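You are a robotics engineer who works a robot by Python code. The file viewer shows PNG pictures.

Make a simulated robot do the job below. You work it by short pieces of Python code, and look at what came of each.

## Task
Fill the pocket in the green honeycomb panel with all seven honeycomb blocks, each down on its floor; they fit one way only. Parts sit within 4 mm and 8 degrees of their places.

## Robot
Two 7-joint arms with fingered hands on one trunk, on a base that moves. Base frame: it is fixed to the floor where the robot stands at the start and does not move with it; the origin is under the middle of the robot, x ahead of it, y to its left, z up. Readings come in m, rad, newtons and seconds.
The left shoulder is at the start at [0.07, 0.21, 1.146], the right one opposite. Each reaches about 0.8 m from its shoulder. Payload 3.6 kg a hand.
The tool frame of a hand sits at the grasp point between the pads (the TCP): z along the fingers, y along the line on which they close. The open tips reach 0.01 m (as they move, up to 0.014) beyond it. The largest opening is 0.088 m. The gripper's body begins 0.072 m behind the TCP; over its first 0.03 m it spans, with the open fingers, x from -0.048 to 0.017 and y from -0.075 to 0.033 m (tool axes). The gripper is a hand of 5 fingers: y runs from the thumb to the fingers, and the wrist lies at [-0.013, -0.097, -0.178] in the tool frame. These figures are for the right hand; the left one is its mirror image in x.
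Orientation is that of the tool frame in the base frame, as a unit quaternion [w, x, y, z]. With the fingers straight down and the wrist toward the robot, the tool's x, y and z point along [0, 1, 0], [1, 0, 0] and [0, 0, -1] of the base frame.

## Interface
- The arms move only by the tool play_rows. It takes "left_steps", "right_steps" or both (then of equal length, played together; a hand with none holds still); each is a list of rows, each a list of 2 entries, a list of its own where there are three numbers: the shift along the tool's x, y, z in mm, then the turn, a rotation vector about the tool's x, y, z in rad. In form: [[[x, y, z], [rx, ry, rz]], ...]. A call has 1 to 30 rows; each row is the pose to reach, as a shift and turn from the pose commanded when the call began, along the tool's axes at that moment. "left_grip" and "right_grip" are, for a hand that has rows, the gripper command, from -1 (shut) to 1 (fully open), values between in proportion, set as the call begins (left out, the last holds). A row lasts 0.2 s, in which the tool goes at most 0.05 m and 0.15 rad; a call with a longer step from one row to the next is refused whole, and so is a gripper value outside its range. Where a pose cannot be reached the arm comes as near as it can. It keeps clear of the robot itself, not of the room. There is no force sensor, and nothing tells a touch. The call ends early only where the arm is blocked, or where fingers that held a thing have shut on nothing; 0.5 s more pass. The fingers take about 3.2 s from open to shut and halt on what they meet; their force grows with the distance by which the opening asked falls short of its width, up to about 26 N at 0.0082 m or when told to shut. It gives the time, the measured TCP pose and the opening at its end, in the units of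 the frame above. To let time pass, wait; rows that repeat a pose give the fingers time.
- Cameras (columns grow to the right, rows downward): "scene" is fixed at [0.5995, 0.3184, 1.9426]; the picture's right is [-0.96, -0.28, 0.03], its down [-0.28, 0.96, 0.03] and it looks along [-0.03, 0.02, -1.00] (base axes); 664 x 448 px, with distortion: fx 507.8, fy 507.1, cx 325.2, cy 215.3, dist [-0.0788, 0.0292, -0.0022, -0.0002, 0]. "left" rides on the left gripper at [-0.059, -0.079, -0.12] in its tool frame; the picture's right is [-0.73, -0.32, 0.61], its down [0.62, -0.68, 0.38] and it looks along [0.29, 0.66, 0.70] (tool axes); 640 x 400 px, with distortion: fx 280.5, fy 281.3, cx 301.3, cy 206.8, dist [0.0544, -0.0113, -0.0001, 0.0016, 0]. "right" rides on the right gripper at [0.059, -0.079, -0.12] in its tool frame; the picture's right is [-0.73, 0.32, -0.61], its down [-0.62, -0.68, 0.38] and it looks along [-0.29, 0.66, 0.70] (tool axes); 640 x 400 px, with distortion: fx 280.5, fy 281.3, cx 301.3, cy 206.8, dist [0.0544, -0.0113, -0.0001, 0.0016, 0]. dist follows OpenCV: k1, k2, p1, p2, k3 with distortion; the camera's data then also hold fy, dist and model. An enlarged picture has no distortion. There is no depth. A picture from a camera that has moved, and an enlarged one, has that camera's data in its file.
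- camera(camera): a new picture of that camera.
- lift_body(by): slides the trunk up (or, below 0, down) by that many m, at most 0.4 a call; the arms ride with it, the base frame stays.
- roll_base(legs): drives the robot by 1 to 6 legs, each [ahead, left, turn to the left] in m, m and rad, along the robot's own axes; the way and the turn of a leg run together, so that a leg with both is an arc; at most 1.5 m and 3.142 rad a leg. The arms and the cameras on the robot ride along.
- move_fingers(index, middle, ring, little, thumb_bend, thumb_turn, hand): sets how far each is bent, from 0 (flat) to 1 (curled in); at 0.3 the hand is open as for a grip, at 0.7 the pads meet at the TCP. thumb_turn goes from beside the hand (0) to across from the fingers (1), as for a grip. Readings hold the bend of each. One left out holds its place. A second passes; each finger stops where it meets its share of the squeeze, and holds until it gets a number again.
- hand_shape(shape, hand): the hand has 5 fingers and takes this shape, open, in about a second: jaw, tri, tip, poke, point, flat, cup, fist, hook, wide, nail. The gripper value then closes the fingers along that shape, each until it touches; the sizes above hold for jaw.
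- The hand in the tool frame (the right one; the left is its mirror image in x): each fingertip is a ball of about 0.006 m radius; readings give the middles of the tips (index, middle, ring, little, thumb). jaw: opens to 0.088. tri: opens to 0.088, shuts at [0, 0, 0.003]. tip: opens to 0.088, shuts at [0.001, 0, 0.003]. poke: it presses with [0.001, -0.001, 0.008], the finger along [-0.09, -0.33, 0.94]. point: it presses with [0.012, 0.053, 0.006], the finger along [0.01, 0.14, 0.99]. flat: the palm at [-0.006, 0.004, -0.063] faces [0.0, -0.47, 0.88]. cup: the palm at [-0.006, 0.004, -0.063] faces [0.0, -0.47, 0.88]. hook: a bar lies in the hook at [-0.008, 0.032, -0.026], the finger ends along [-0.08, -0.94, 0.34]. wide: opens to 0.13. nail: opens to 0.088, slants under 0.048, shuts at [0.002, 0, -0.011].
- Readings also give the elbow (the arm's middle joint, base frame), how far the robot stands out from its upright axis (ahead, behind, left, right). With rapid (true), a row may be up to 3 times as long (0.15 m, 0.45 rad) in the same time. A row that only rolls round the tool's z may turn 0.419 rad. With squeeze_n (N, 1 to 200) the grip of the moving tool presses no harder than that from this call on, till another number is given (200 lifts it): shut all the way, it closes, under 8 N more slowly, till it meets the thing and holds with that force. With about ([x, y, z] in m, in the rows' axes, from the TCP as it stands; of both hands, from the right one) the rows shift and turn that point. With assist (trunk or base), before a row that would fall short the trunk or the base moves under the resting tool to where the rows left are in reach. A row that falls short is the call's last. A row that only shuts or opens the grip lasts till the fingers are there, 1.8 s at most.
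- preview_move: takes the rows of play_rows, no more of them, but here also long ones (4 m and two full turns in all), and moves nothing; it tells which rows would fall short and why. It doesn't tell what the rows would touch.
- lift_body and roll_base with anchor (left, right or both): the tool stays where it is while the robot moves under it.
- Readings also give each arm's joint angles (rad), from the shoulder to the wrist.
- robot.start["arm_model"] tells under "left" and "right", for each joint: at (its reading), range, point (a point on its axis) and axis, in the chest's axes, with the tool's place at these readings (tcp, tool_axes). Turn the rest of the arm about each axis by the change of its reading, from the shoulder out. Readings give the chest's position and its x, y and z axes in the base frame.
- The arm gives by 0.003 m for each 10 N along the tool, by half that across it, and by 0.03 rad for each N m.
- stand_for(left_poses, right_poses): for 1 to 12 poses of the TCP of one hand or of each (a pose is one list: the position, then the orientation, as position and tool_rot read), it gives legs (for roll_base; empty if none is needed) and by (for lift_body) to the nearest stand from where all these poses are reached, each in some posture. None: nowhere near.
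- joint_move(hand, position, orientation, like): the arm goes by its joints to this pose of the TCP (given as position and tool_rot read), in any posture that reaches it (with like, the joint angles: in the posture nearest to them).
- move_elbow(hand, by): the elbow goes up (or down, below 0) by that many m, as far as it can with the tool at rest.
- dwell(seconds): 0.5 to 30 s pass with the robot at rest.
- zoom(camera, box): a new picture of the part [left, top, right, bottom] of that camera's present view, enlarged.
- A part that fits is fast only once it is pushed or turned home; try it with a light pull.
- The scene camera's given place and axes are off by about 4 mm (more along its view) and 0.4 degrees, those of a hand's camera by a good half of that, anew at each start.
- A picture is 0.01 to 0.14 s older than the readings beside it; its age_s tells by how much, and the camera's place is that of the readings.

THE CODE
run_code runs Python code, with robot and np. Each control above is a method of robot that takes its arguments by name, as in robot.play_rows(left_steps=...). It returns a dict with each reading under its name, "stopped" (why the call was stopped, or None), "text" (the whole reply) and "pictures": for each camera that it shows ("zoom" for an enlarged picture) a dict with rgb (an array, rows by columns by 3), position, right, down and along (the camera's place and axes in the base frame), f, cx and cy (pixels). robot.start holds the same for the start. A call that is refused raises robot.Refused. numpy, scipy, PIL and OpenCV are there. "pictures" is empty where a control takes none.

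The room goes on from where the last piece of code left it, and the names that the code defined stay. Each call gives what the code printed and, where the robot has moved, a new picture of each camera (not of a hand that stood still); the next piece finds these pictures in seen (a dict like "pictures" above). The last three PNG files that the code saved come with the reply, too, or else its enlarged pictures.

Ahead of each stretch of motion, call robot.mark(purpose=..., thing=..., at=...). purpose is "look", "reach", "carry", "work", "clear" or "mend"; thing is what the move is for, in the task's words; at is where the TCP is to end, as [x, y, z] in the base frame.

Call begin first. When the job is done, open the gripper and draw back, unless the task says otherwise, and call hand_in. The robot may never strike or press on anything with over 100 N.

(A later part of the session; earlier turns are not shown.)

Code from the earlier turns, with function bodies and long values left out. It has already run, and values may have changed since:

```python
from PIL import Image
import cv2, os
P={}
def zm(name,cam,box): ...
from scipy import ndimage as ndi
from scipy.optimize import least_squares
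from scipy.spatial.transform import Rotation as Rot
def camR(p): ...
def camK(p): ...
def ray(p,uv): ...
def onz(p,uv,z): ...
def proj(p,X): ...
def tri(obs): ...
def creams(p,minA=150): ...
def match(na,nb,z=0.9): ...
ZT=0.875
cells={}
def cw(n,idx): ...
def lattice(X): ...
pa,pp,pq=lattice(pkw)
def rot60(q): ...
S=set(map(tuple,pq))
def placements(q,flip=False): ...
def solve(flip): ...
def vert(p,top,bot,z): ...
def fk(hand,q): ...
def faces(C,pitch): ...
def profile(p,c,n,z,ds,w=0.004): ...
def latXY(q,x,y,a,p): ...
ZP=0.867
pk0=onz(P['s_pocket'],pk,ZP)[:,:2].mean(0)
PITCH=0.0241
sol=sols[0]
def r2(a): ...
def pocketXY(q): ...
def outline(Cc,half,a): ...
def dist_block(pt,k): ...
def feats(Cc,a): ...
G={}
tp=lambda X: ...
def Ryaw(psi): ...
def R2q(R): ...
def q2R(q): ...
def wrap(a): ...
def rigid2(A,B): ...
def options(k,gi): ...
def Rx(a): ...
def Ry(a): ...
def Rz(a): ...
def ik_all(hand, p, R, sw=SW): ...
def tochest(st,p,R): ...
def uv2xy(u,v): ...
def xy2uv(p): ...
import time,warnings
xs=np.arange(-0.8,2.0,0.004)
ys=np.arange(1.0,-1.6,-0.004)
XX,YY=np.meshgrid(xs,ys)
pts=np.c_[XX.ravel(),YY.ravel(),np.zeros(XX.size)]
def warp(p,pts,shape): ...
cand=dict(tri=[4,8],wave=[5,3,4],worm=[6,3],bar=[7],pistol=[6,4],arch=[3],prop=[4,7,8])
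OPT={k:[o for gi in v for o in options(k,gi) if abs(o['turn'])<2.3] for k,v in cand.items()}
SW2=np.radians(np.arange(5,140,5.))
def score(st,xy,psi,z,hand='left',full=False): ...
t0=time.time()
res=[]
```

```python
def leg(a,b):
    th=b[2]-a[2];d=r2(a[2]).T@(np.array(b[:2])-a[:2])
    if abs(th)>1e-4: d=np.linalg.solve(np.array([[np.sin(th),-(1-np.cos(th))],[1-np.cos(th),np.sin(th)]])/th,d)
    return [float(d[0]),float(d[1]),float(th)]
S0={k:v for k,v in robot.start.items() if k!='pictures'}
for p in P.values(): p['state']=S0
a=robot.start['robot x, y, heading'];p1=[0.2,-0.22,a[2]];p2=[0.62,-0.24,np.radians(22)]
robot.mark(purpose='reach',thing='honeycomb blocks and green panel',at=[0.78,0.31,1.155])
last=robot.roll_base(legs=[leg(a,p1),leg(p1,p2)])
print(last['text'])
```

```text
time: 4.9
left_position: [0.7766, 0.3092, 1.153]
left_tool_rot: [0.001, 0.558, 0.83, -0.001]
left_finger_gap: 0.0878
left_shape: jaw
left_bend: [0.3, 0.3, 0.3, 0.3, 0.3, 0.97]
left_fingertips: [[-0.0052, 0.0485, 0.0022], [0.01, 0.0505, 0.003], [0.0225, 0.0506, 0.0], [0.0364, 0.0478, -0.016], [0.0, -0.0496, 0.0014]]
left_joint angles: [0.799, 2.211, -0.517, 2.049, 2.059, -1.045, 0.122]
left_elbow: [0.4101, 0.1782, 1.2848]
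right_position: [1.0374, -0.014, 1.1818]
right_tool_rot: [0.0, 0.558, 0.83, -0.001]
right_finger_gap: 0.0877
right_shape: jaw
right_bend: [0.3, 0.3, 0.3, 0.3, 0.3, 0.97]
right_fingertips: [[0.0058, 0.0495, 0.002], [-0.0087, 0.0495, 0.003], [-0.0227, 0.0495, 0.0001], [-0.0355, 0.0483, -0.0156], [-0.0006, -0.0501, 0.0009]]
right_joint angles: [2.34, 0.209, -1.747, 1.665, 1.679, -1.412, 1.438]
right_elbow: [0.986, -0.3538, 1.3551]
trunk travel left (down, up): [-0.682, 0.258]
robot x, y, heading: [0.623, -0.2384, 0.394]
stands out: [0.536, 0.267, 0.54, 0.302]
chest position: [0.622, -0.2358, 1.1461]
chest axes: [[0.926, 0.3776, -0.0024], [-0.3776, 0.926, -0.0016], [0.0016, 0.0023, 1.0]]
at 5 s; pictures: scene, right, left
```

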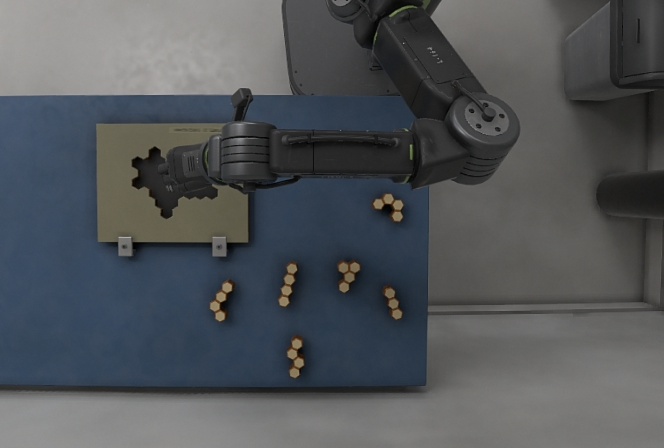

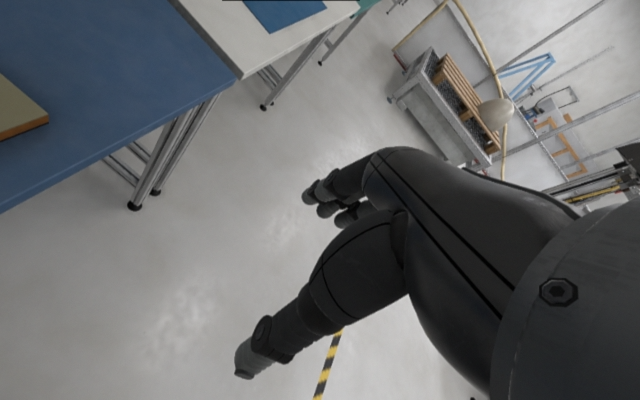

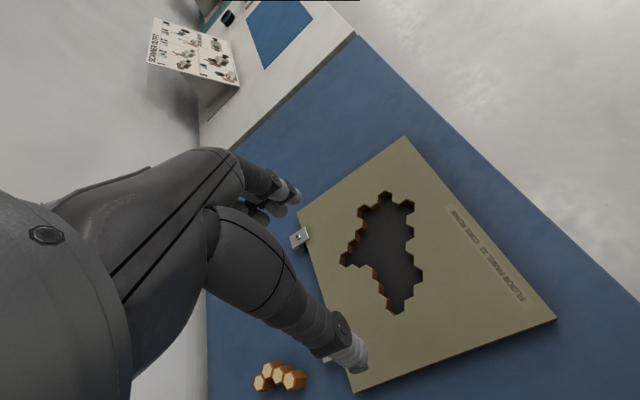

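```python
def zm(name,cam,box,show=False):
    r=robot.zoom(camera=cam,box=[int(round(b)) for b in box])
    P[name]=r['pictures']['zoom'];P[name]['state']={k:v for k,v in last.items() if k!='pictures'}
    if show: Image.fromarray(P[name]['rgb']).save(f'/tmp/{name}.png')
    return P[name]
zm('s_tri2','scene',[337,265,448,340])
zm('b_worm','left',[228,333,334,399])
zm('b_panel','left',[280,120,580,400])
zm('b_pocket','left',[275,183,495,320],True)
cells['tri']=cw('s_tri2',[-3,-2,-1]);print(cells['tri'])
OPT['tri']=options('tri',4)[:2]
res=[]
for u in (0.3,0.33,0.36,0.39):
  for v in (-0.17,-0.14,-0.11):
    for hd in (68,76,84,92):
      for zc in (1.24,1.28,1.32,1.36):
        st=[*uv2xy(u,v),np.radians(hd),zc];sc={}
        for k,os_ in OPT.items():
            sc[k]=max((round(min(score(st,o['pick'],o['kpsi'],0.876),score(st,o['place'],o['ppsi'],0.92)),2),o['gi'],round(np.degrees(o['ppsi'])),round(np.degrees(o['kpsi']))) for o in os_)
        res.append((float(min(s[0] for k,s in sc.items() if k in ('tri','wave','worm','bar','pistol4','arch','prop'))),u,v,hd,zc,sc))
res.sort(key=lambda r:-r[0])
for r in res[:16]: print(r[:5],' '.join(f"{k}:{s[0]:.2f}/{s[1]}/{s[3]}>{s[2]}" for k,s in r[5].items()))
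```

```text
[[0.3852 0.4653]
 [0.3713 0.485 ]
 [0.3574 0.5046]]
(0.28, 0.39, -0.11, 76, 1.36) tri:0.28/4/35>46 wave:0.35/5/52>-74 worm:0.31/6/-17>-74 bar:0.39/7/2>46 pistol:0.43/6/-12>-74 arch:0.47/3/-47>-14 prop:0.34/4/-103>-14 wave3:0.00/3/22>76 worm3:0.11/3/-47>-104 pistol4:0.68/4/18>-44
(0.24, 0.3, -0.11, 76, 1.32) tri:0.25/4/35>46 wave:0.45/5/52>-74 worm:0.24/6/-17>-74 bar:0.44/7/2>46 pistol:0.25/6/-12>-74 arch:0.51/3/-47>-14 prop:0.29/4/-103>-14 wave3:0.15/3/22>76 worm3:0.16/3/133>76 pistol4:0.51/4/18>-44
(0.24, 0.36, -0.11, 76, 1.36) tri:0.27/4/35>46 wave:0.36/5/52>-74 worm:0.24/6/-17>-74 bar:0.42/7/2>46 pistol:0.41/6/-12>-74 arch:0.53/3/-47>-14 prop:0.43/8/-43>-74 wave3:0.05/3/22>76 worm3:0.08/3/133>76 pistol4:0.64/4/18>-44
(0.23, 0.3, -0.11, 68, 1.36) tri:0.23/4/35>46 wave:0.48/5/52>-74 worm:0.27/6/-17>-74 bar:0.40/7/2>46 pistol:0.40/6/-12>-74 arch:0.49/3/-47>-14 prop:0.37/8/-43>-74 wave3:0.09/3/22>-104 worm3:0.10/3/133>76 pistol4:0.65/4/18>-44
(0.23, 0.39, -0.11, 84, 1.32) tri:0.23/4/35>46 wave:0.37/5/52>-74 worm:0.28/6/-17>-74 bar:0.41/7/2>46 pistol:0.36/6/-12>-74 arch:0.41/3/-47>-14 prop:0.35/8/-43>-74 wave3:0.08/3/22>76 worm3:0.09/3/133>76 pistol4:0.60/4/18>-44
(0.21, 0.33, -0.11, 76, 1.32) tri:0.21/4/35>46 wave:0.47/5/52>-74 worm:0.33/6/-17>-74 bar:0.41/7/2>46 pistol:0.35/6/-12>-74 arch:0.51/3/-47>-14 prop:0.27/8/-43>-74 wave3:0.11/3/22>76 worm3:0.13/3/133>76 pistol4:0.59/4/18>-44
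(0.21, 0.36, -0.14, 76, 1.32) tri:0.26/4/35>46 wave:0.32/5/52>-74 worm:0.21/6/-17>-74 bar:0.44/7/2>46 pistol:0.42/6/-12>-74 arch:0.42/3/-47>-14 prop:0.36/8/-43>-74 wave3:0.04/3/22>76 worm3:0.11/3/133>76 pistol4:0.67/4/18>-44
(0.21, 0.36, -0.11, 84, 1.32) tri:0.27/4/35>46 wave:0.37/5/52>-74 worm:0.21/6/-17>-74 bar:0.43/7/2>46 pistol:0.28/6/-12>-74 arch:0.40/3/-47>-14 prop:0.32/8/-43>-74 wave3:0.10/3/22>76 worm3:0.13/3/133>76 pistol4:0.52/4/18>-44
(0.21, 0.39, -0.11, 92, 1.28) tri:0.21/4/35>46 wave:0.34/5/52>-74 worm:0.21/6/-17>-74 bar:0.46/7/2>46 pistol:0.22/6/-12>-74 arch:0.26/3/-47>-14 prop:0.27/8/-43>-74 wave3:0.05/3/22>76 worm3:0.18/3/133>76 pistol4:0.47/4/18>-44
(0.2, 0.33, -0.11, 68, 1.36) tri:0.26/4/35>46 wave:0.48/5/52>-74 worm:0.35/6/-17>-74 bar:0.37/7/2>46 pistol:0.49/6/-12>-74 arch:0.20/3/-47>-14 prop:0.35/4/-103>-14 wave3:0.09/3/22>-104 worm3:0.14/3/-47>-104 pistol4:0.58/4/18>-44
(0.2, 0.33, -0.11, 84, 1.28) tri:0.28/4/35>46 wave:0.42/5/52>-74 worm:0.26/6/-17>-74 bar:0.44/7/2>46 pistol:0.20/6/-12>-74 arch:0.37/3/-47>-14 prop:0.20/4/-103>-14 wave3:0.14/3/22>76 worm3:0.17/3/133>76 pistol4:0.44/4/18>-44
(0.2, 0.36, -0.14, 68, 1.36) tri:0.30/4/35>46 wave:0.28/5/52>-74 worm:0.22/6/-17>-74 bar:0.43/7/2>46 pistol:0.42/6/-12>-74 arch:0.20/3/-47>-14 prop:0.39/4/-103>-14 wave3:0.01/3/22>76 worm3:0.09/3/133>76 pistol4:0.65/4/18>-44
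(0.2, 0.36, -0.11, 84, 1.28) tri:0.20/4/35>46 wave:0.46/5/52>-74 worm:0.35/6/-17>-74 bar:0.41/7/2>46 pistol:0.30/6/-12>-74 arch:0.31/3/-47>-14 prop:0.20/8/-43>-74 wave3:0.14/3/22>76 worm3:0.16/3/133>76 pistol4:0.53/4/18>-44
(0.18, 0.3, -0.14, 68, 1.32) tri:0.25/4/35>46 wave:0.44/5/52>-74 worm:0.24/6/-17>-74 bar:0.45/7/2>46 pistol:0.39/6/-12>-74 arch:0.18/3/-47>-14 prop:0.29/8/-43>-74 wave3:0.13/3/22>76 worm3:0.13/3/133>76 pistol4:0.68/4/18>-44
(0.18, 0.3, -0.14, 76, 1.28) tri:0.31/4/35>46 wave:0.43/5/52>-74 worm:0.18/6/-17>-74 bar:0.46/7/2>46 pistol:0.26/6/-12>-74 arch:0.38/3/-47>-14 prop:0.23/4/-103>-14 wave3:0.16/3/22>76 worm3:0.18/3/133>76 pistol4:0.53/4/18>-44
(0.18, 0.33, -0.14, 76, 1.28) tri:0.23/4/35>46 wave:0.43/5/52>-74 worm:0.27/6/-17>-74 bar:0.44/7/2>46 pistol:0.35/6/-12>-74 arch:0.18/3/-47>-14 prop:0.20/4/-103>-14 wave3:0.17/3/22>76 worm3:0.17/3/133>76 pistol4:0.61/4/18>-44
at 5 s; pictures: b_pocket.png
```

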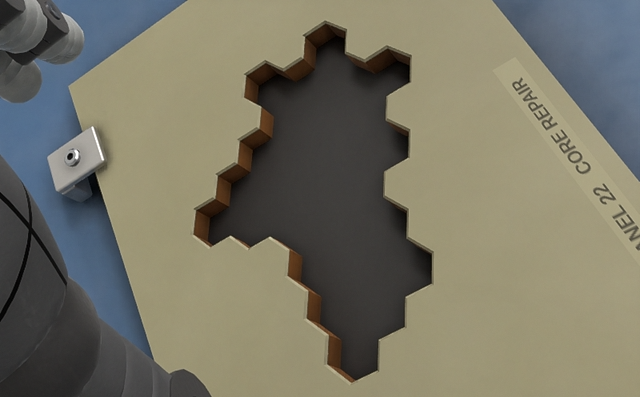

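```python
def stand(r=None):
    r=r or last;c=r['chest position'];ax=r['chest axes'][0];return [c[0],c[1],np.arctan2(ax[1],ax[0]),c[2]]
goal=[*uv2xy(0.35,-0.135),np.radians(76)]
at=np.array(goal[:2])+r2(goal[2])@[0.35,0.446]
robot.mark(purpose='reach',thing='honeycomb blocks and green panel',at=[float(at[0]),float(at[1]),1.327])
last=robot.lift_body(by=0.174)
s=last['robot x, y, heading'];s=[s[0],s[1],stand()[2]]
last=robot.roll_base(legs=[leg(s,goal)])
print(last['text']);print(goal,stand(),xy2uv(stand()[:2]))
```

```text
time: 10.5
left_position: [0.4414, 0.4509, 1.3287]
left_tool_rot: [0.001, 0.127, 0.992, 0.0]
left_finger_gap: 0.0878
left_shape: jaw
left_bend: [0.3, 0.3, 0.3, 0.3, 0.3, 0.97]
left_fingertips: [[-0.0052, 0.0485, 0.0022], [0.01, 0.0505, 0.003], [0.0225, 0.0506, 0.0], [0.0364, 0.0478, -0.016], [0.0, -0.0496, 0.0014]]
left_joint angles: [0.803, 2.211, -0.517, 2.051, 2.059, -1.047, 0.124]
left_elbow: [0.3283, 0.0806, 1.4598]
right_position: [0.857, 0.4672, 1.3575]
right_tool_rot: [0.0, 0.126, 0.992, 0.0]
right_finger_gap: 0.0877
right_shape: jaw
right_bend: [0.3, 0.3, 0.3, 0.3, 0.3, 0.97]
right_fingertips: [[0.0058, 0.0495, 0.002], [-0.0087, 0.0495, 0.003], [-0.0227, 0.0495, 0.0001], [-0.0355, 0.0483, -0.0156], [-0.0006, -0.0501, 0.0009]]
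right_joint angles: [2.342, 0.211, -1.745, 1.669, 1.679, -1.412, 1.44]
right_elbow: [1.0995, 0.2222, 1.5311]
trunk travel left (down, up): [-0.856, 0.084]
robot x, y, heading: [0.7894, 0.0027, 1.318]
stands out: [0.534, 0.267, 0.539, 0.304]
chest position: [0.7857, 0.0014, 1.3198]
chest axes: [[0.2494, 0.9684, -0.0004], [-0.9684, 0.2494, -0.0008], [-0.0007, 0.0006, 1.0]]
[np.float64(0.7890526366137065), np.float64(0.0010027455842766334), np.float64(1.3264502315156905)] [0.7857, 0.0014, np.float64(1.3187355603909325), 1.3198] [ 0.3469 -0.1337]
at 10 s; pictures: scene, right, left
```

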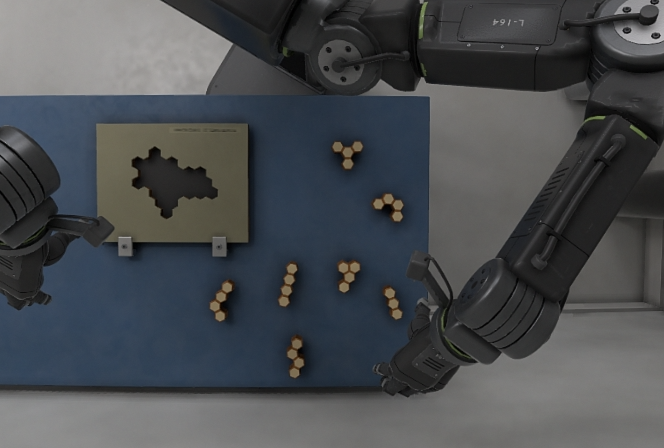

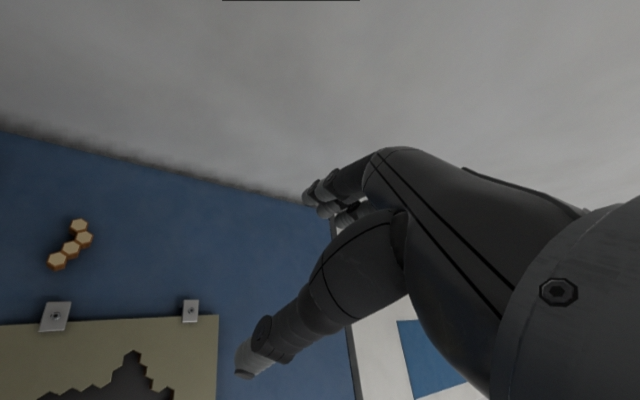

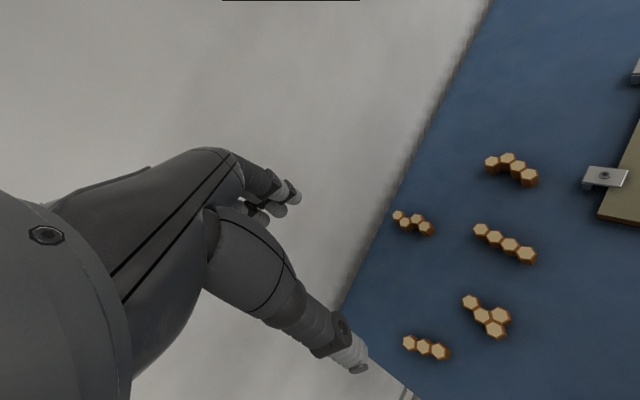

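```python
def state(): return {k:v for k,v in last.items() if k!='pictures'}
def autozoom(name,cam,pts,margin=8,show=False,full=None):
    p=full or seen[cam];uv=proj(p,pts);H,W=p['rgb'].shape[:2]
    lo=np.clip(uv.min(0)-margin,0,[W,H]);hi=np.clip(uv.max(0)+margin,0,[W,H]);c=(lo+hi)/2
    w=max(hi[0]-lo[0],(hi[1]-lo[1])*W/H,W/6);w=min(w,W);h=w*H/W
    c=np.clip(c,[w/2,h/2],[W-w/2,H-h/2])
    return zm(name,cam,[c[0]-w/2,c[1]-h/2,c[0]+w/2,c[1]+h/2],show)
# block models: cells in the pocket's lattice axes, about the centroid
BQ={k:np.array(sol[k][0][2]) for k in sol}
def bcells(k,pitch=None): return latXY(BQ[k]-BQ[k].mean(0),0,0,0,pitch or PITCH)
def T(R,p):
    M=np.eye(4);M[:3,:3]=R;M[:3,3]=p;return M
def ap(M,X): return np.array(X)@M[:3,:3].T+M[:3,3]
def T6(x): return T(Rot.from_rotvec(x[3:6]).as_matrix(),x[:3])
def to6(M): return np.r_[M[:3,3],Rot.from_matrix(M[:3,:3]).as_rotvec()]
inv=np.linalg.inv
BP={}
for k in sol:
    th,tr=rigid2(bcells(k),cells[k]);BP[k]=T(Rz(th),[*tr,ZT])
def bverts(k,z=0.,half=0.0115):
    V=np.concatenate(outline(bcells(k),half,0));return np.c_[V,np.full(len(V),z)]
for k in ('worm','wave','bar','pistol','tri'): autozoom('c_'+k,'left',ap(BP[k],bverts(k)))
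autozoom('cr_worm','right',ap(BP['worm'],bverts('worm')))
zm('cr_pocket','right',[20,300,180,400])
zm('s_pocket2','scene',[112,140,236,224])
HN=np.array([[np.cos(k*np.pi/3),np.sin(k*np.pi/3),0] for k in range(6)]);HT=np.c_[-HN[:,1],HN[:,0],np.zeros(6)]
def Tcam(p): return T(camR(p),p['position'])
def Ttool(s,h='left'): return T(q2R(s[h+'_tool_rot']),s[h+'_position'])
def pc(p,Xc):
    if 'dist' in p: return cv2.projectPoints(np.ascontiguousarray(Xc.reshape(-1,3)),np.zeros(3),np.zeros(3),camK(p),np.array(p['dist']))[0].reshape(Xc.shape[:-1]+(2,))
    return Xc[...,:2]/Xc[...,2:]*p['f']+[p['cx'],p['cy']]
def samp(img,uv): return ndi.map_coordinates(img,[uv[...,1].ravel(),uv[...,0].ravel()],order=1,mode='nearest').reshape(uv.shape[:-1])
def rgbat(p,uv): return np.stack([samp(p['rgb'][...,k].astype(float),uv) for k in range(3)],-1)
def cream_pts(k,pitch=None,half=0.0095):
    C=np.c_[bcells(k,pitch),np.zeros(len(BQ[k]))];ts=np.linspace(-0.004,0.004,5)
    X=C[:,None,None]+half*HN[None,:,None]+ts[None,None,:,None]*HT[None,:,None]
    return X.reshape(-1,3),np.broadcast_to(HN[None,:,None],X.shape).reshape(-1,3),np.broadcast_to(HT[None,:,None],X.shape).reshape(-1,3)
def normals2(p,M,X,N,Tt):
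    uv=pc(p,ap(M,X));t=pc(p,ap(M,X+Tt*1e-3))-uv;t/=np.linalg.norm(t,axis=1)[:,None]
    n=np.c_[-t[:,1],t[:,0]];s=((pc(p,ap(M,X+N*1e-3))-uv)*n).sum(1);return uv,n*np.sign(s)[:,None],np.abs(s)
def peak(g,ds):
    i=np.clip(g.argmax(1),1,g.shape[1]-2);r=np.arange(len(g));a,b,c=g[r,i-1],g[r,i],g[r,i+1]
    o=np.clip(0.5*(a-c)/np.minimum(a-2*b+c,-1e-9),-1,1);return ds[i]+o*(ds[1]-ds[0]),b,(g.argmax(1)==i)
def inside(p,uv,m=3): H,W=p['rgb'].shape[:2];return (uv[:,0]>m)&(uv[:,1]>m)&(uv[:,0]<W-m)&(uv[:,1]<H-m-4)
def track_cream(p,M,k,rng=1.5):
    X,N,Tt=cream_pts(k);uv,n,s=normals2(p,M,X,N,Tt)
    img=ndi.gaussian_filter(p['rgb'].astype(float)@[0.3,0.59,0.11],1.0)
    ds=np.linspace(-rng,rng,61);pr=samp(img,uv[:,None]+n[:,None]*(ds[None,:]*s[:,None])[...,None])
    d,g,ok=peak(-np.gradient(pr,axis=1),ds);e=uv+n*(d*s)[:,None];w=np.maximum(0.7*s,2.5)[:,None]
    ci=rgbat(p,e-n*w*1.5);co=rgbat(p,e+n*w)
    ok&=inside(p,e)&(ci[:,1]>0.8*ci[:,0])&(ci[:,2]<0.84*ci[:,0])&(ci[:,0]>ci[:,1]+2)&(co[:,1]<0.8*co[:,0])&(co[:,1]<0.8*ci[:,1])
    return dict(e=e,n=n,s=s,ok=ok)
NB=[(1,0),(0,1),(-1,1),(-1,0),(0,-1),(1,-1)]
PF=[(np.array(c),j) for c in sorted(S) for j in range(6) if (c[0]+NB[j][0],c[1]+NB[j][1]) not in S]
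PH,PCW,PCD=0.0122,0.0013,0.0013
def pocket_pts(M,pitch=None,h=None,cw_=None,cd=None):
    h=h or PH;cw_=cw_ or PCW;cd=cd or PCD
    C=np.c_[latXY(np.array([f[0] for f in PF])-pq.mean(0),0,0,0,pitch or PITCH),np.zeros(len(PF))];J=[f[1] for f in PF]
    ts=np.linspace(-0.0042,0.0042,5);N=np.repeat(HN[J],5,0);Tt=np.repeat(HT[J],5,0)
    B=np.repeat(C,5,0)+np.tile(ts,len(PF))[:,None]*Tt;o=inv(M)[:3,3]
    sl=((o-B-N*h)*N).sum(1)/o[2]
    X=np.where((sl>cw_/cd)[:,None],B+N*(h+cw_),B+N*h-[0,0,cd])
    return X,N,Tt,sl
def track_pocket(p,M,rng=1.5):
    X,N,Tt,sl=pocket_pts(M);uv,n,s=normals2(p,M,X,N,Tt)
    im=p['rgb'].astype(float);ds=np.linspace(-rng,rng,61);U=uv[:,None]+n[:,None]*(ds[None,:]*s[:,None])[...,None]
    sm=ndi.gaussian_filter(im,[1,1,0])
    lum=samp(sm@[0.3,0.59,0.11],U);ch=samp((sm[...,1]+4)/(sm[...,0]+4),U)
    far=sl<-0.12;near=sl>0.03
    gl=np.gradient(lum,axis=1);gc=np.gradient(ch,axis=1)
    dc,_,okc=peak(gc,ds)
    wgt=np.where(far[:,None],np.exp(-0.5*((ds[None]-dc[:,None])*s[:,None]/2.5)**4),1)
    d,g,ok=peak(gl*wgt,ds);e=uv+n*(d*s)[:,None];w=np.maximum(0.6*s,2.5)[:,None]
    ci=rgbat(p,e-n*w*1.3);co=rgbat(p,e+n*w)
    green=lambda c:(c[:,1]>0.86*c[:,0])&(c[:,1]<1.06*c[:,0])&(c[:,2]<0.9*c[:,1])
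    ok&=inside(p,e)&green(co)&~green(ci)&np.where(far,okc&(ci[:,1]<0.8*ci[:,0]),near&(ci[:,1]<0.85*co[:,1]))
    return dict(e=e,n=n,s=s,ok=ok,far=far)
def draw(p,items,name=None):
    im=p['rgb'].copy()
    for uv,c in items:
        for q in uv:
            if np.abs(q).max()<5000: cv2.circle(im,(int(round(q[0]*16)),int(round(q[1]*16))),14,c,-1,cv2.LINE_AA,4)
    if name: Image.fromarray(im).save(f'/tmp/{name}.png')
    return im
def init_cream(p,M,k):
    c=creams(p,400)[:,:2];uv=pc(p,ap(M,np.c_[bcells(k),np.zeros(len(BQ[k]))]))
    best=min(((np.linalg.norm((uv+(a-uv[0]))[:,None]-c[None],axis=2).min(1).sum()+0.1*np.linalg.norm(a-uv[0]),tuple(a-uv[0])) for a in c))
    M=M.copy();M[:2,3]+=np.array(best[1])/p['f']*M[2,3];return M
def fit_planar(p,M,k,rngs=(2,1.2,0.8)):
    for rng in rngs:
        t=track_cream(p,M,k,rng) if k!='pocket' else track_pocket(p,M,rng);ok=t['ok']
        X=(cream_pts(k) if k!='pocket' else pocket_pts(M))[0][ok]
        f=lambda x:np.r_[((pc(p,ap(M@T6(x),X))-t['e'][ok])*t['n'][ok]).sum(1),x[2]/0.005,x[3:5]/0.01]
        r=least_squares(f,np.zeros(6),loss='soft_l1',f_scale=0.7,x_scale=0.001);M=M@T6(r.x)
    return M,t,np.sqrt(np.mean(r.fun[:-3]**2))
PP=T(Rz(pa),[*pk0,ZP])
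OBS=[]
lst=[('s_prop','prop'),('s_arch','arch'),('s_worm','worm'),('s_bar','bar'),('s_bar','pistol'),('s_tri2','tri'),('s_wave','wave'),('s_pocket','pocket'),('s_pocket2','pocket'),
 ('r_prop6','prop'),('r_pock6','pocket'),('l_prop','prop'),('l_arch6','arch'),('l_bar','bar'),('l_bar','pistol'),('l_tri6','tri'),('l_pock6','pocket'),('b_worm','worm'),('b_pocket','pocket'),
 ('c_worm','worm'),('c_wave','wave'),('c_bar','bar'),('c_pistol','pistol'),('c_tri','tri'),('cr_worm','worm'),('cr_pocket','pocket')]
for n,k in lst:
    p=P[n];cam='scene' if n[0]=='s' else 'right' if n.split('_')[0] in('r','cr') else 'left'
    M=inv(Tcam(p))@(PP if k=='pocket' else BP[k])
    if k!='pocket': M=init_cream(p,M,k)
    M,t,rms=fit_planar(p,M,k,(2,1.2,0.8) if k!='pocket' else (9,6,4,2,1.2,1))
    OBS.append(dict(n=n,k=k,cam=cam,t=t,view=(cam,0 if cam=='scene' else p['state']['time'])));print(n,k,t['ok'].sum(),round(rms,2))
    if n in('b_pocket','r_pock6','l_pock6'): draw(p,[(t['e'][t['ok']],(255,0,0))],'trk_'+n)
for n in ('start_left','b_worm','c_worm'): print(to6(inv(Ttool(P[n]['state']))@Tcam(P[n])))
```

```text
s_prop prop 120 0.3
s_arch arch 120 0.25
s_worm worm 120 0.26
s_bar bar 120 0.19
s_bar pistol 120 0.23
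s_tri2 tri 90 0.18
s_wave wave 120 0.24
s_pocket pocket 208 0.27
s_pocket2 pocket 215 0.27
r_prop6 prop 120 0.2
r_pock6 pocket 217 0.25
l_prop prop 97 0.3
l_arch6 arch 120 0.17
l_bar bar 76 0.23
l_bar pistol 114 0.26
l_tri6 tri 90 0.14
l_pock6 pocket 208 0.57
b_worm worm 106 0.24
b_pocket pocket 189 0.26
c_worm worm 120 0.22
c_wave wave 116 0.22
c_bar bar 120 0.21
c_pistol pistol 120 0.18
c_tri tri 90 0.2
cr_worm worm 120 0.21
cr_pocket pocket 70 0.23
[-0.0592 -0.0786 -0.1202 -0.6868 -0.7925 -2.3777]
[-0.0598 -0.0782 -0.1222 -0.686  -0.795  -2.3739]
[-0.0596 -0.0789 -0.1221 -0.6865 -0.7964 -2.3769]
at 10 s; pictures: trk_r_pock6.png, trk_l_pock6.png, trk_b_pocket.png
```

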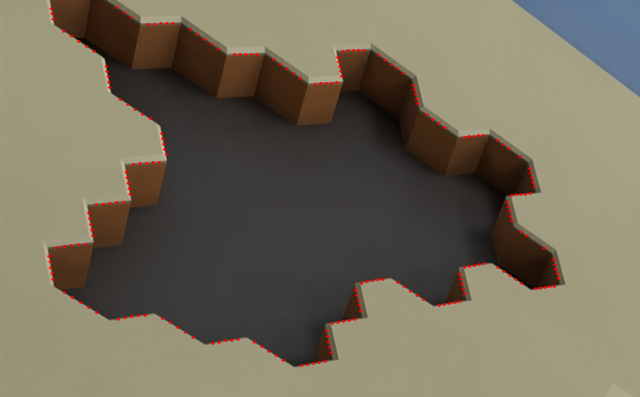

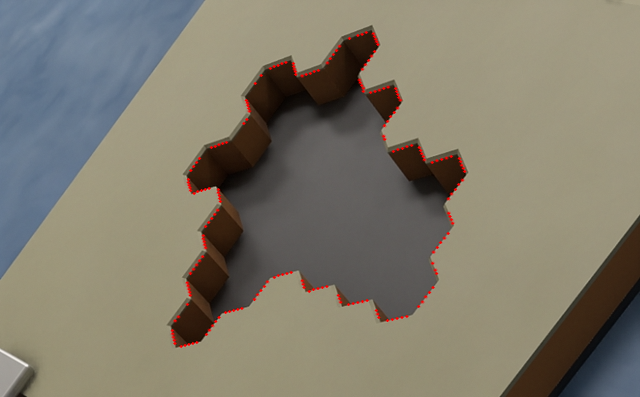

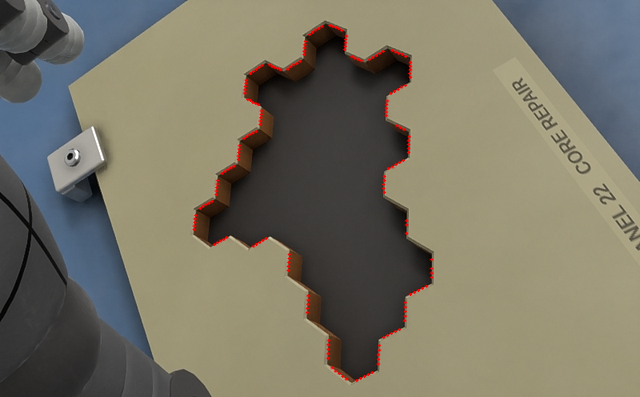

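```python
names=list(sol);CAMS=['scene','left','right']
CE={c:np.zeros(6) for c in CAMS}
def yawof(M): return np.arctan2(M[1,0],M[0,0])
CH=0.0095
def bundle(vs=(0.0002,0.0003),verbose=True,fixpitch=None):
    global PP,ZT,ZP,PITCH,PH,PCW,PCD,CH,VE
    views=sorted({o['view'] for o in OBS if o['cam']!='scene'})
    x0=np.r_[np.concatenate([CE[c] for c in CAMS]),np.concatenate([[*BP[k][:2,3],yawof(BP[k])] for k in names]),PP[:2,3],yawof(PP),ZT,ZP,PITCH,CH,PH,PCW,PCD,np.zeros(6*len(views))]
    for o in OBS: o['Tc']=Tcam(P[o['n']])
    def f(x,parts=False):
        zt,zp,pit,ch,ph,pcw,pcd=x[42:49];out=[]
        for o in OBS:
            p=P[o['n']];i=CAMS.index(o['cam']);Tc=o['Tc']@T6(x[6*i:6*i+6]);t=o['t'];ok=t['ok']
            if o['cam']!='scene': j=49+6*views.index(o['view']);Tc=Tc@T6(x[j:j+6])
            if o['k']=='pocket':
                M=inv(Tc)@T(Rz(x[41]),[x[39],x[40],zp]);X=pocket_pts(M,pit,ph,pcw,pcd)[0]
            else:
                j=18+3*names.index(o['k']);M=inv(Tc)@T(Rz(x[j+2]),[x[j],x[j+1],zt]);X=cream_pts(o['k'],pit,ch)[0]
            out.append(((pc(p,ap(M,X[ok]))-t['e'][ok])*t['n'][ok]).sum(1)/0.5)
        if parts: return out
        pri=np.r_[x[0:6]/np.r_[.004,.004,.008,[.007]*3],x[6:18]/np.tile(np.r_[[.0025]*3,[.004]*3],2),(x[47:49]-0.0013)/0.0005,x[49:]/np.tile(np.repeat(vs,3),len(views)),0 if fixpitch is None else (pit-fixpitch)/1e-6]
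        r=np.concatenate(out);r=np.sign(r)*np.sqrt(2*(np.sqrt(1+r*r)-1))
        return np.r_[r,pri]
    r=least_squares(f,x0,x_scale=0.001,max_nfev=25);x=r.x;sd=np.sqrt(np.diag(inv(r.jac.T@r.jac)))
    for i,c in enumerate(CAMS): CE[c]=x[6*i:6*i+6];print(c,(CE[c]*1000).round(2),(sd[6*i:6*i+6]*1000).round(2))
    ZT,ZP,PITCH,CH,PH,PCW,PCD=x[42:49];print('zt zp pitch ch ph pcw pcd',(x[42:49]*1000).round(3),(sd[42:49]*1000).round(3))
    for i,k in enumerate(names): j=18+3*i;BP[k]=T(Rz(x[j+2]),[x[j],x[j+1],ZT])
    PP=T(Rz(x[41]),[x[39],x[40],ZP]);print('pocket',x[39:41],np.degrees(x[41]))
    VE={v:x[49+6*i:55+6*i] for i,v in enumerate(views)}
    if verbose:
        for v in views: print(v,(VE[v]*1000).round(2))
        print({o['n']:round(float(np.sqrt(np.mean(e**2))*0.5),2) for o,e in zip(OBS,f(x,True))})
t0=time.time();bundle();print(time.time()-t0)
```

```text
scene [ 3.05 -4.93 -0.42 -6.44  0.93 -1.4 ] [0.6  0.56 1.76 0.49 0.5  0.66]
left [ 0.44  1.69 -2.6   5.17  2.41  0.14] [1.07 0.71 1.22 0.49 0.4  0.51]
right [-0.75 -0.56  0.97 -2.78 -0.53 -2.79] [1.09 0.74 1.23 0.52 0.52 0.58]
zt zp pitch ch ph pcw pcd [880.358 869.81   24.023   9.493  12.248   0.794   1.082] [1.759 1.766 0.016 0.007 0.014 0.102 0.098]
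pocket [0.8921 0.3667] 16.079001401318653
('left', 0.0) [-0.39 -0.24 -0.21  1.03  0.22  0.58]
('left', 4.9) [ 0.13  0.15  0.19 -0.3   0.11 -0.26]
('left', 10.5) [ 0.26  0.1   0.   -0.7  -0.32 -0.32]
('right', 0.0) [-0.17  0.27  0.15 -0.16 -0.18 -0.34]
('right', 10.5) [ 0.17 -0.27 -0.14  0.14  0.18  0.33]
{'s_prop': 0.3, 's_arch': 0.26, 's_worm': 0.26, 's_bar': 0.23, 's_tri2': 0.19, 's_wave': 0.23, 's_pocket': 0.25, 's_pocket2': 0.25, 'r_prop6': 0.19, 'r_pock6': 0.24, 'l_prop': 0.3, 'l_arch6': 0.23, 'l_bar': 0.27, 'l_tri6': 0.16, 'l_pock6': 0.58, 'b_worm': 0.24, 'b_pocket': 0.28, 'c_worm': 0.22, 'c_wave': 0.22, 'c_bar': 0.21, 'c_pistol': 0.19, 'c_tri': 0.2, 'cr_worm': 0.2, 'cr_pocket': 0.25}
4.345270156860352
at 10 s; pictures: none, as the robot has not moved
```

```python
PITCH=0.024
def Tc_true(p,cam='left'): return Tcam(p)@T6(CE[cam])
tc=np.array([to6(inv(Ttool(P[n]['state']))@Tcam(P[n])) for n in ('start_left','b_worm','c_worm')]);print(tc.mean(0))
tcr=np.array([to6(inv(Ttool(P[n]['state'],'right'))@Tcam(P[n])) for n in ('start_right','cr_worm')]);print(tcr)
TCN=T6(np.r_[-0.0592,-0.0788,-0.1203,tc.mean(0)[3:]])
def ball(p,c,r=0.006):
    X=ap(inv(TCN@T6(CE['left'])),c);n=X/np.linalg.norm(X);a=np.cross(n,[0,1,0]);a/=np.linalg.norm(a);b=np.cross(n,a);t=np.linspace(0,2*np.pi,40)
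    return pc(p,X+r*(np.cos(t)[:,None]*a+np.sin(t)[:,None]*b))
for n,box in (('f_idx',[235,160,341,226]),('f_th',[295,320,401,386])):
    p=zm(n,'left',box);draw(p,[(ball(p,c),(255,0,0)) for c in last['left_fingertips']],n)
st=stand()
for k,gi,py,ky in [('tri',4,46,35),('wave',5,-74,52),('wave',5,106,52),('worm',6,-74,-17),('pistol',6,-74,-12),('pistol',4,-44,18),('arch',3,-14,-47),('bar',7,46,2),('prop',8,-74,-43),('prop',4,-14,17),('prop',7,46,-43)]:
    o=[o for o in options(k,gi) if abs(np.degrees(o['ppsi'])-py)<5 and abs(np.degrees(o['kpsi'])-ky)<5][0]
    print(k,ky,score(st,o['pick'],o['kpsi'],0.88,full=True));print('    ',py,score(st,o['place'],o['ppsi'],0.9,full=True))
```

```text
[-0.0595 -0.0786 -0.1215 -0.6864 -0.7946 -2.3762]
[[ 0.0587 -0.0777 -0.1214 -0.6848  0.7971  2.3762]
 [ 0.0587 -0.079  -0.1206 -0.6869  0.797   2.3763]]
tri 35 (array([-0.34,  1.27, -0.17,  1.3 ,  2.19, -0.76, -1.47]), 105, np.float64(0.511), array([ 45., 130.]))
     46 (array([ 1.26,  0.54, -2.21,  2.18,  0.11, -1.13,  1.71]), 100, np.float64(0.329), array([  5., 120.]))
wave 52 (array([ 0.94,  0.94, -1.43,  1.01,  1.9 , -0.48, -0.67]), 100, np.float64(0.552), array([  5., 130.]))
     -74 (array([ 1.33,  0.28, -2.05,  1.5 ,  2.11, -0.96, -1.7 ]), 105, np.float64(0.477), array([ 70., 135.]))
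wave 52 (array([ 0.94,  0.94, -1.43,  1.01,  1.9 , -0.48, -0.67]), 100, np.float64(0.552), array([  5., 130.]))
     106 (array([ 1.6 , -0.26, -2.48,  1.88,  1.04, -1.33,  2.94]), 130, np.float64(0.399), array([130., 130.]))
worm -17 (array([ 1.17,  0.55, -1.78,  0.84,  2.36, -0.99, -1.72]), 105, np.float64(0.569), array([ 50., 125.]))
     -74 (array([ 1.37,  0.27, -2.09,  1.38,  2.24, -1.02, -1.86]), 110, np.float64(0.499), array([ 75., 135.]))
pistol -12 (array([ 1.01,  1.27, -1.75,  1.32,  2.41, -0.95, -2.01]), 120, np.float64(0.509), array([ 75., 135.]))
     -74 (array([ 1.31, -0.01, -2.04,  1.16,  2.25, -1.03, -1.75]), 105, np.float64(0.532), array([ 70., 130.]))
pistol 18 (array([-0.01,  1.35, -0.64,  1.56,  2.15, -0.66, -1.47]), 110, np.float64(0.467), array([ 55., 130.]))
     -44 (array([ 1.22,  0.23, -1.91,  1.48,  1.87, -0.72, -1.1 ]), 95, np.float64(0.481), array([ 40., 130.]))
arch -47 (array([-0.74,  1.54, -0.2 ,  1.83,  2.01, -0.97, -2.28]), 130, np.float64(0.411), array([100., 130.]))
     -14 (array([ 1.1 ,  0.33, -1.75,  1.57,  1.32, -0.63, -0.34]), 85, np.float64(0.465), array([ 15., 130.]))
bar 2 (array([ 0.91,  1.12, -1.52,  1.45,  2.11, -0.71, -1.42]), 105, np.float64(0.486), array([ 50., 130.]))
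     46 (array([ 1.29,  0.35, -2.08,  1.85,  0.35, -0.96,  1.57]), 100, np.float64(0.407), array([  5., 130.]))
prop -43 (array([-0.79,  1.47, -0.31,  2.2 ,  1.59, -0.73, -1.78]), 130, np.float64(0.324), array([ 90., 135.]))
     -74 (array([ 1.37,  0.23, -2.11,  1.39,  2.24, -0.98, -1.81]), 110, np.float64(0.496), array([ 75., 135.]))
prop 17 (array([-1.  ,  0.27,  0.48,  2.25,  1.21, -1.19, -1.4 ]), 75, np.float64(0.31), array([65., 90.]))
     -14 (array([ 1.12,  0.53, -1.8 ,  1.73,  1.33, -0.59, -0.38]), 90, np.float64(0.433), array([ 25., 135.]))
prop -43 (array([-0.79,  1.47, -0.31,  2.2 ,  1.59, -0.73, -1.78]), 130, np.float64(0.324), array([ 90., 135.]))
     46 (array([ 1.35,  0.28, -2.22,  1.98,  0.28, -1.07,  1.79]), 105, np.float64(0.376), array([  5., 130.]))
at 10 s; pictures: f_idx.png, f_th.png
```

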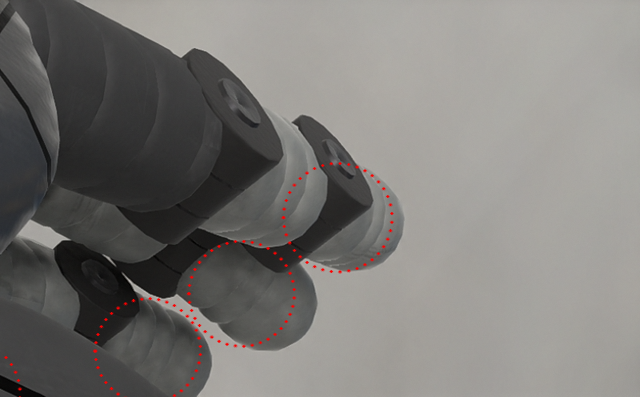

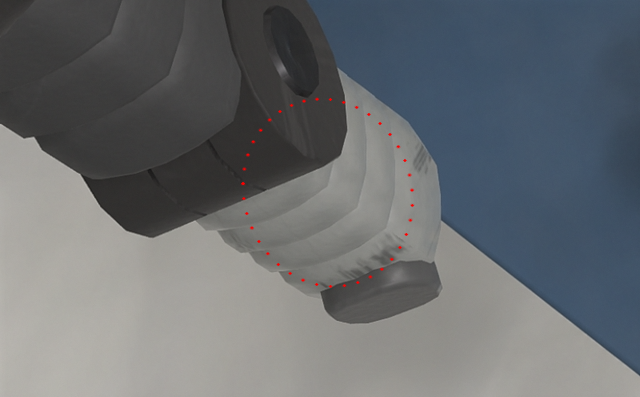

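```python
for k in G:
    com=latXY(BQ[k]-pq.mean(0),*pk0,pa,0.0241).mean(0)
    for g in G[k]:
        g['lm']=r2(pa).T@(g['mid']-com)*0.024/0.0241;g['ld']=r2(pa).T@g['d']
def grip_world(k,gi,yaw_near,M=None):
    M=BP[k] if M is None else M;g=G[k][gi];m=ap(M,[*g['lm'],0]);d=M[:2,:2]@g['ld'];psi=np.arctan2(d[1],d[0])
    if abs(wrap(psi-np.radians(yaw_near)))>np.pi/2: psi=wrap(psi+np.pi)
    return m,psi
m,psi=grip_world('tri',8,35);print(m,np.degrees(psi))
pre=T(Ryaw(psi),m+[0,0,0.15])
r=ik_all('left',*tochest(st,pre[:3,3],pre[:3,:3]),np.radians([60,70,80,90,100]));print(r[0][0])
q0=np.array(last['left_joint angles']);q1=r[0][0][2]
for s in np.linspace(0,1,9):
    p,R,pts,_=fk('left',q0+s*(q1-q0));w=Rz(st[2])@p+[st[0],st[1],st[3]];e=Rz(st[2])@pts[3]+[st[0],st[1],st[3]]
    print(round(s,2),xy2uv(w),round(w[2],3),R[2,2].round(2),xy2uv(e),e[2].round(2))
```

```text
[0.3604 0.4947 0.8804] 35.28867744690221
[[-0.3158  1.0188  0.6074  1.4993  1.5893 -1.4252 -1.0685]
 [-0.4517  1.1146  0.5961  1.4993  1.7166 -1.3039 -1.0787]
 [-0.6185  1.2101  0.6189  1.4993  1.8506 -1.185  -1.1058]
 [-0.8497  1.3021  0.7086  1.4993  1.9958 -1.0708 -1.1523]
 [-1.2285  1.3819  0.9475  1.4993  2.1574 -0.9644 -1.2215]]
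0.0 [0.1408 0.3905] 1.331 -1.0 [-0.0714  0.068 ] 1.46
0.12 [0.1679 0.4157] 1.314 -1.0 [-0.0639  0.1156] 1.45
0.25 [0.1906 0.4376] 1.29 -0.99 [-0.0564  0.1562] 1.43
0.38 [0.2055 0.4561] 1.26 -1.0 [-0.0505  0.187 ] 1.4
0.5 [0.2094 0.471 ] 1.223 -1.0 [-0.0474  0.2058] 1.37
0.62 [0.1997 0.4815] 1.18 -1.0 [-0.0478  0.2113] 1.33
0.75 [0.1745 0.4853] 1.133 -1.0 [-0.0519  0.2032] 1.29
0.88 [0.1325 0.479 ] 1.082 -1.0 [-0.0591  0.1821] 1.26
1.0 [0.0738 0.4584] 1.032 -1.0 [-0.0684  0.1497] 1.23
at 10 s; pictures: none, as the robot has not moved
```

```python
fl=lambda v:[float(x) for x in v]
robot.mark(purpose='reach',thing='three-cell honeycomb block',at=fl(m))
last=robot.hand_shape(shape='tip',hand='left')
last=robot.joint_move(hand='left',position=fl(pre[:3,3]),orientation=fl(R2q(pre[:3,:3])),like=fl(q1))
def rep(): print('stopped:',last['stopped'],{k:last[k] for k in ('time','left_position','left_tool_rot','left_finger_gap','left_bend','left_fingertips','left_joint angles','left_elbow','chest position')})
rep();CMD=pre.copy()
```

```text
stopped: None {'time': 14.7, 'left_position': [0.3598, 0.4952, 1.0296], 'left_tool_rot': [0.0, 0.459, 0.888, 0.002], 'left_finger_gap': 0.086, 'left_bend': [0.31, 0.93, 0.95, 0.96, 0.3, 0.97], 'left_fingertips': [[0.0005, 0.0481, 0.0018], [0.0071, -0.0042, -0.0392], [0.0212, -0.0056, -0.0463], [0.0313, -0.0069, -0.0522], [0.0, -0.0496, 0.0014]], 'left_joint angles': [-0.597, 1.173, 0.642, 1.525, 1.805, -1.22, -1.086], 'left_elbow': [0.3123, 0.1546, 1.2212], 'chest position': [0.7845, 0.0042, 1.3188]}
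at 15 s; pictures: scene, left
```

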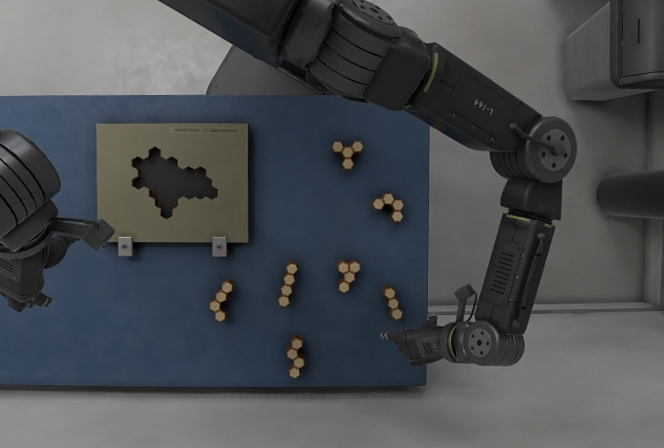

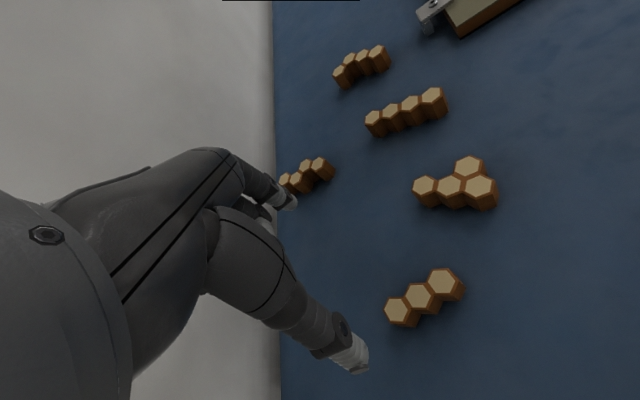

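```python
def fullpic(cam='left'):
    if cam in last.get('pictures',{}): return last['pictures'][cam]
    return robot.camera(camera=cam)['pictures'][cam]
def observe(k,tag,full=None,show=False,add=True):
    full=full or fullpic();n=f'{tag}_{k}';W=PP if k=='pocket' else BP[k]
    V=ap(W,bverts(k) if k!='pocket' else pocket_pts(inv(Tcam(full))@PP)[0])
    p=autozoom(n,'left',ap(Tcam(full)@inv(Tc_true(full)),V),full=full)
    M,t,rms=fit_planar(p,inv(Tc_true(p))@W,k,(2.5,2,1.2,0.8));Wn=Tc_true(p)@M
    print(n,t['ok'].sum(),round(rms,2),'shift mm',((Wn-W)[:3,3]*1000).round(2),'yaw',round(np.degrees(wrap(yawof(Wn)-yawof(W))),2))
    if add and rms<0.8 and t['ok'].sum()>30: OBS.append(dict(n=n,k=k,cam='left',t=t,view=('left',p['state']['time'])))
    if show: draw(p,[(t['e'][t['ok']],(255,0,0))],n)
    return M
full=seen['left']
for k in ('tri','pistol','bar'): observe(k,'d',full)
bundle(fixpitch=0.024)
print(to6(inv(Ttool(last))@Tcam(full)), to6(inv(CMD)@Tcam(full)))
def rows_of(poses,base=None):
    base=CMD if base is None else base;out=[]
    for M in poses:
        x=to6(inv(base)@M);out.append([fl(x[:3]*1000),fl(x[3:])])
    return out
def interp(A,B,s):
    return T(A[:3,:3]@Rot.from_rotvec(s*Rot.from_matrix(A[:3,:3].T@B[:3,:3]).as_rotvec()).as_matrix(),A[:3,3]+s*(B[:3,3]-A[:3,3]))
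def line(B,n,A=None,ease=True):
    A=CMD if A is None else A;s=np.arange(1,n+1)/n
    if ease: s=0.5*s+0.5*(3*s*s-2*s**3)
    return [interp(A,B,x) for x in s]
def gripv(gap): return float(np.clip(gap/0.088*2-1,-1,1))
def play(poses,**kw):
    global last,CMD
    last=robot.play_rows(left_steps=rows_of(poses),**kw);CMD=poses[-1].copy();rep()
    if last['stopped']: print(last['text'])
    return last
m,psi=grip_world('tri',8,35)
play(line(T(Ryaw(psi),m+[0,0,0.028]),9),left_grip=gripv(0.032));print(last.keys(),last['pictures'].keys())
```

```text
d_tri 90 0.23 shift mm [ 0.15 -1.3  -0.73] yaw -0.0
d_pistol 120 0.24 shift mm [ 0.23 -1.31 -1.  ] yaw 0.03
d_bar 100 0.26 shift mm [ 0.27 -1.33 -0.97] yaw 0.07
scene [ 2.66 -4.71  0.25 -6.31  1.14 -2.41] [0.57 0.55 1.73 0.48 0.47 0.59]
left [ 0.11  1.63 -2.28  4.59  2.13 -0.76] [1.06 0.7  1.22 0.41 0.36 0.46]
right [-0.87 -0.73  1.46 -2.11 -1.04 -3.37] [1.08 0.73 1.23 0.5  0.5  0.52]
zt zp pitch ch ph pcw pcd [880.445 870.369  24.      9.482  12.236   1.32    1.479] [1.73  1.74  0.001 0.003 0.01  0.191 0.163]
pocket [0.892  0.3671] 16.139359153442836
('left', 0.0) [ 0.05 -0.34 -0.23  1.14  0.27  0.58]
('left', 4.9) [ 0.18  0.28  0.27 -0.37  0.18 -0.15]
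('left', 10.5) [ 0.63  0.15  0.03 -0.79  0.04 -0.24]
('left', 14.7) [-0.87 -0.08 -0.09  0.05 -0.48 -0.19]
('right', 0.0) [-0.14  0.21  0.19 -0.06 -0.11 -0.33]
('right', 10.5) [ 0.14 -0.22 -0.18  0.04  0.11  0.31]
{'s_prop': 0.3, 's_arch': 0.27, 's_worm': 0.26, 's_bar': 0.25, 's_tri2': 0.19, 's_wave': 0.24, 's_pocket': 0.25, 's_pocket2': 0.25, 'r_prop6': 0.19, 'r_pock6': 0.24, 'l_prop': 0.3, 'l_arch6': 0.21, 'l_bar': 0.28, 'l_tri6': 0.17, 'l_pock6': 0.57, 'b_worm': 0.25, 'b_pocket': 0.28, 'c_worm': 0.23, 'c_wave': 0.22, 'c_bar': 0.21, 'c_pistol': 0.19, 'c_tri': 0.19, 'cr_worm': 0.19, 'cr_pocket': 0.25, 'd_tri': 0.23, 'd_pistol': 0.23, 'd_bar': 0.28}
[-0.0609 -0.0785 -0.1217 -0.685  -0.7948 -2.3753] [-0.0605 -0.0791 -0.1205 -0.6889 -0.7983 -2.3741]
stopped: None {'time': 16.9, 'left_position': [0.3618, 0.4963, 0.9098], 'left_tool_rot': [0.001, 0.459, 0.888, 0.002], 'left_finger_gap': 0.0309, 'left_bend': [0.55, 0.93, 0.95, 0.96, 0.56, 1.0], 'left_fingertips': [[-0.0009, 0.0222, 0.0043], [0.0071, -0.0044, -0.0395], [0.0212, -0.0056, -0.0463], [0.0313, -0.0069, -0.0522], [0.0003, -0.0224, 0.003]], 'left_joint angles': [-0.307, 1.07, 0.197, 1.279, 1.794, -1.058, -1.323], 'left_elbow': [0.334, 0.173, 1.1771], 'chest position': [0.7845, 0.0044, 1.3192]}
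dict_keys(['stopped', 'text', 'time', 'left_position', 'left_tool_rot', 'left_finger_gap', 'left_shape', 'left_bend', 'left_fingertips', 'left_joint angles', 'left_elbow', 'right_position', 'right_tool_rot', 'right_finger_gap', 'right_shape', 'right_bend', 'right_fingertips', 'right_joint angles', 'right_elbow', "left joints allow a turn about the tool's z of", 'trunk travel left (down, up)', 'robot x, y, heading', 'stands out', 'chest position', 'chest axes', 'pictures']) dict_keys([])
at 17 s; pictures: scene, left, 065_zoom.png, 066_zoom.png, 067_zoom.png
```

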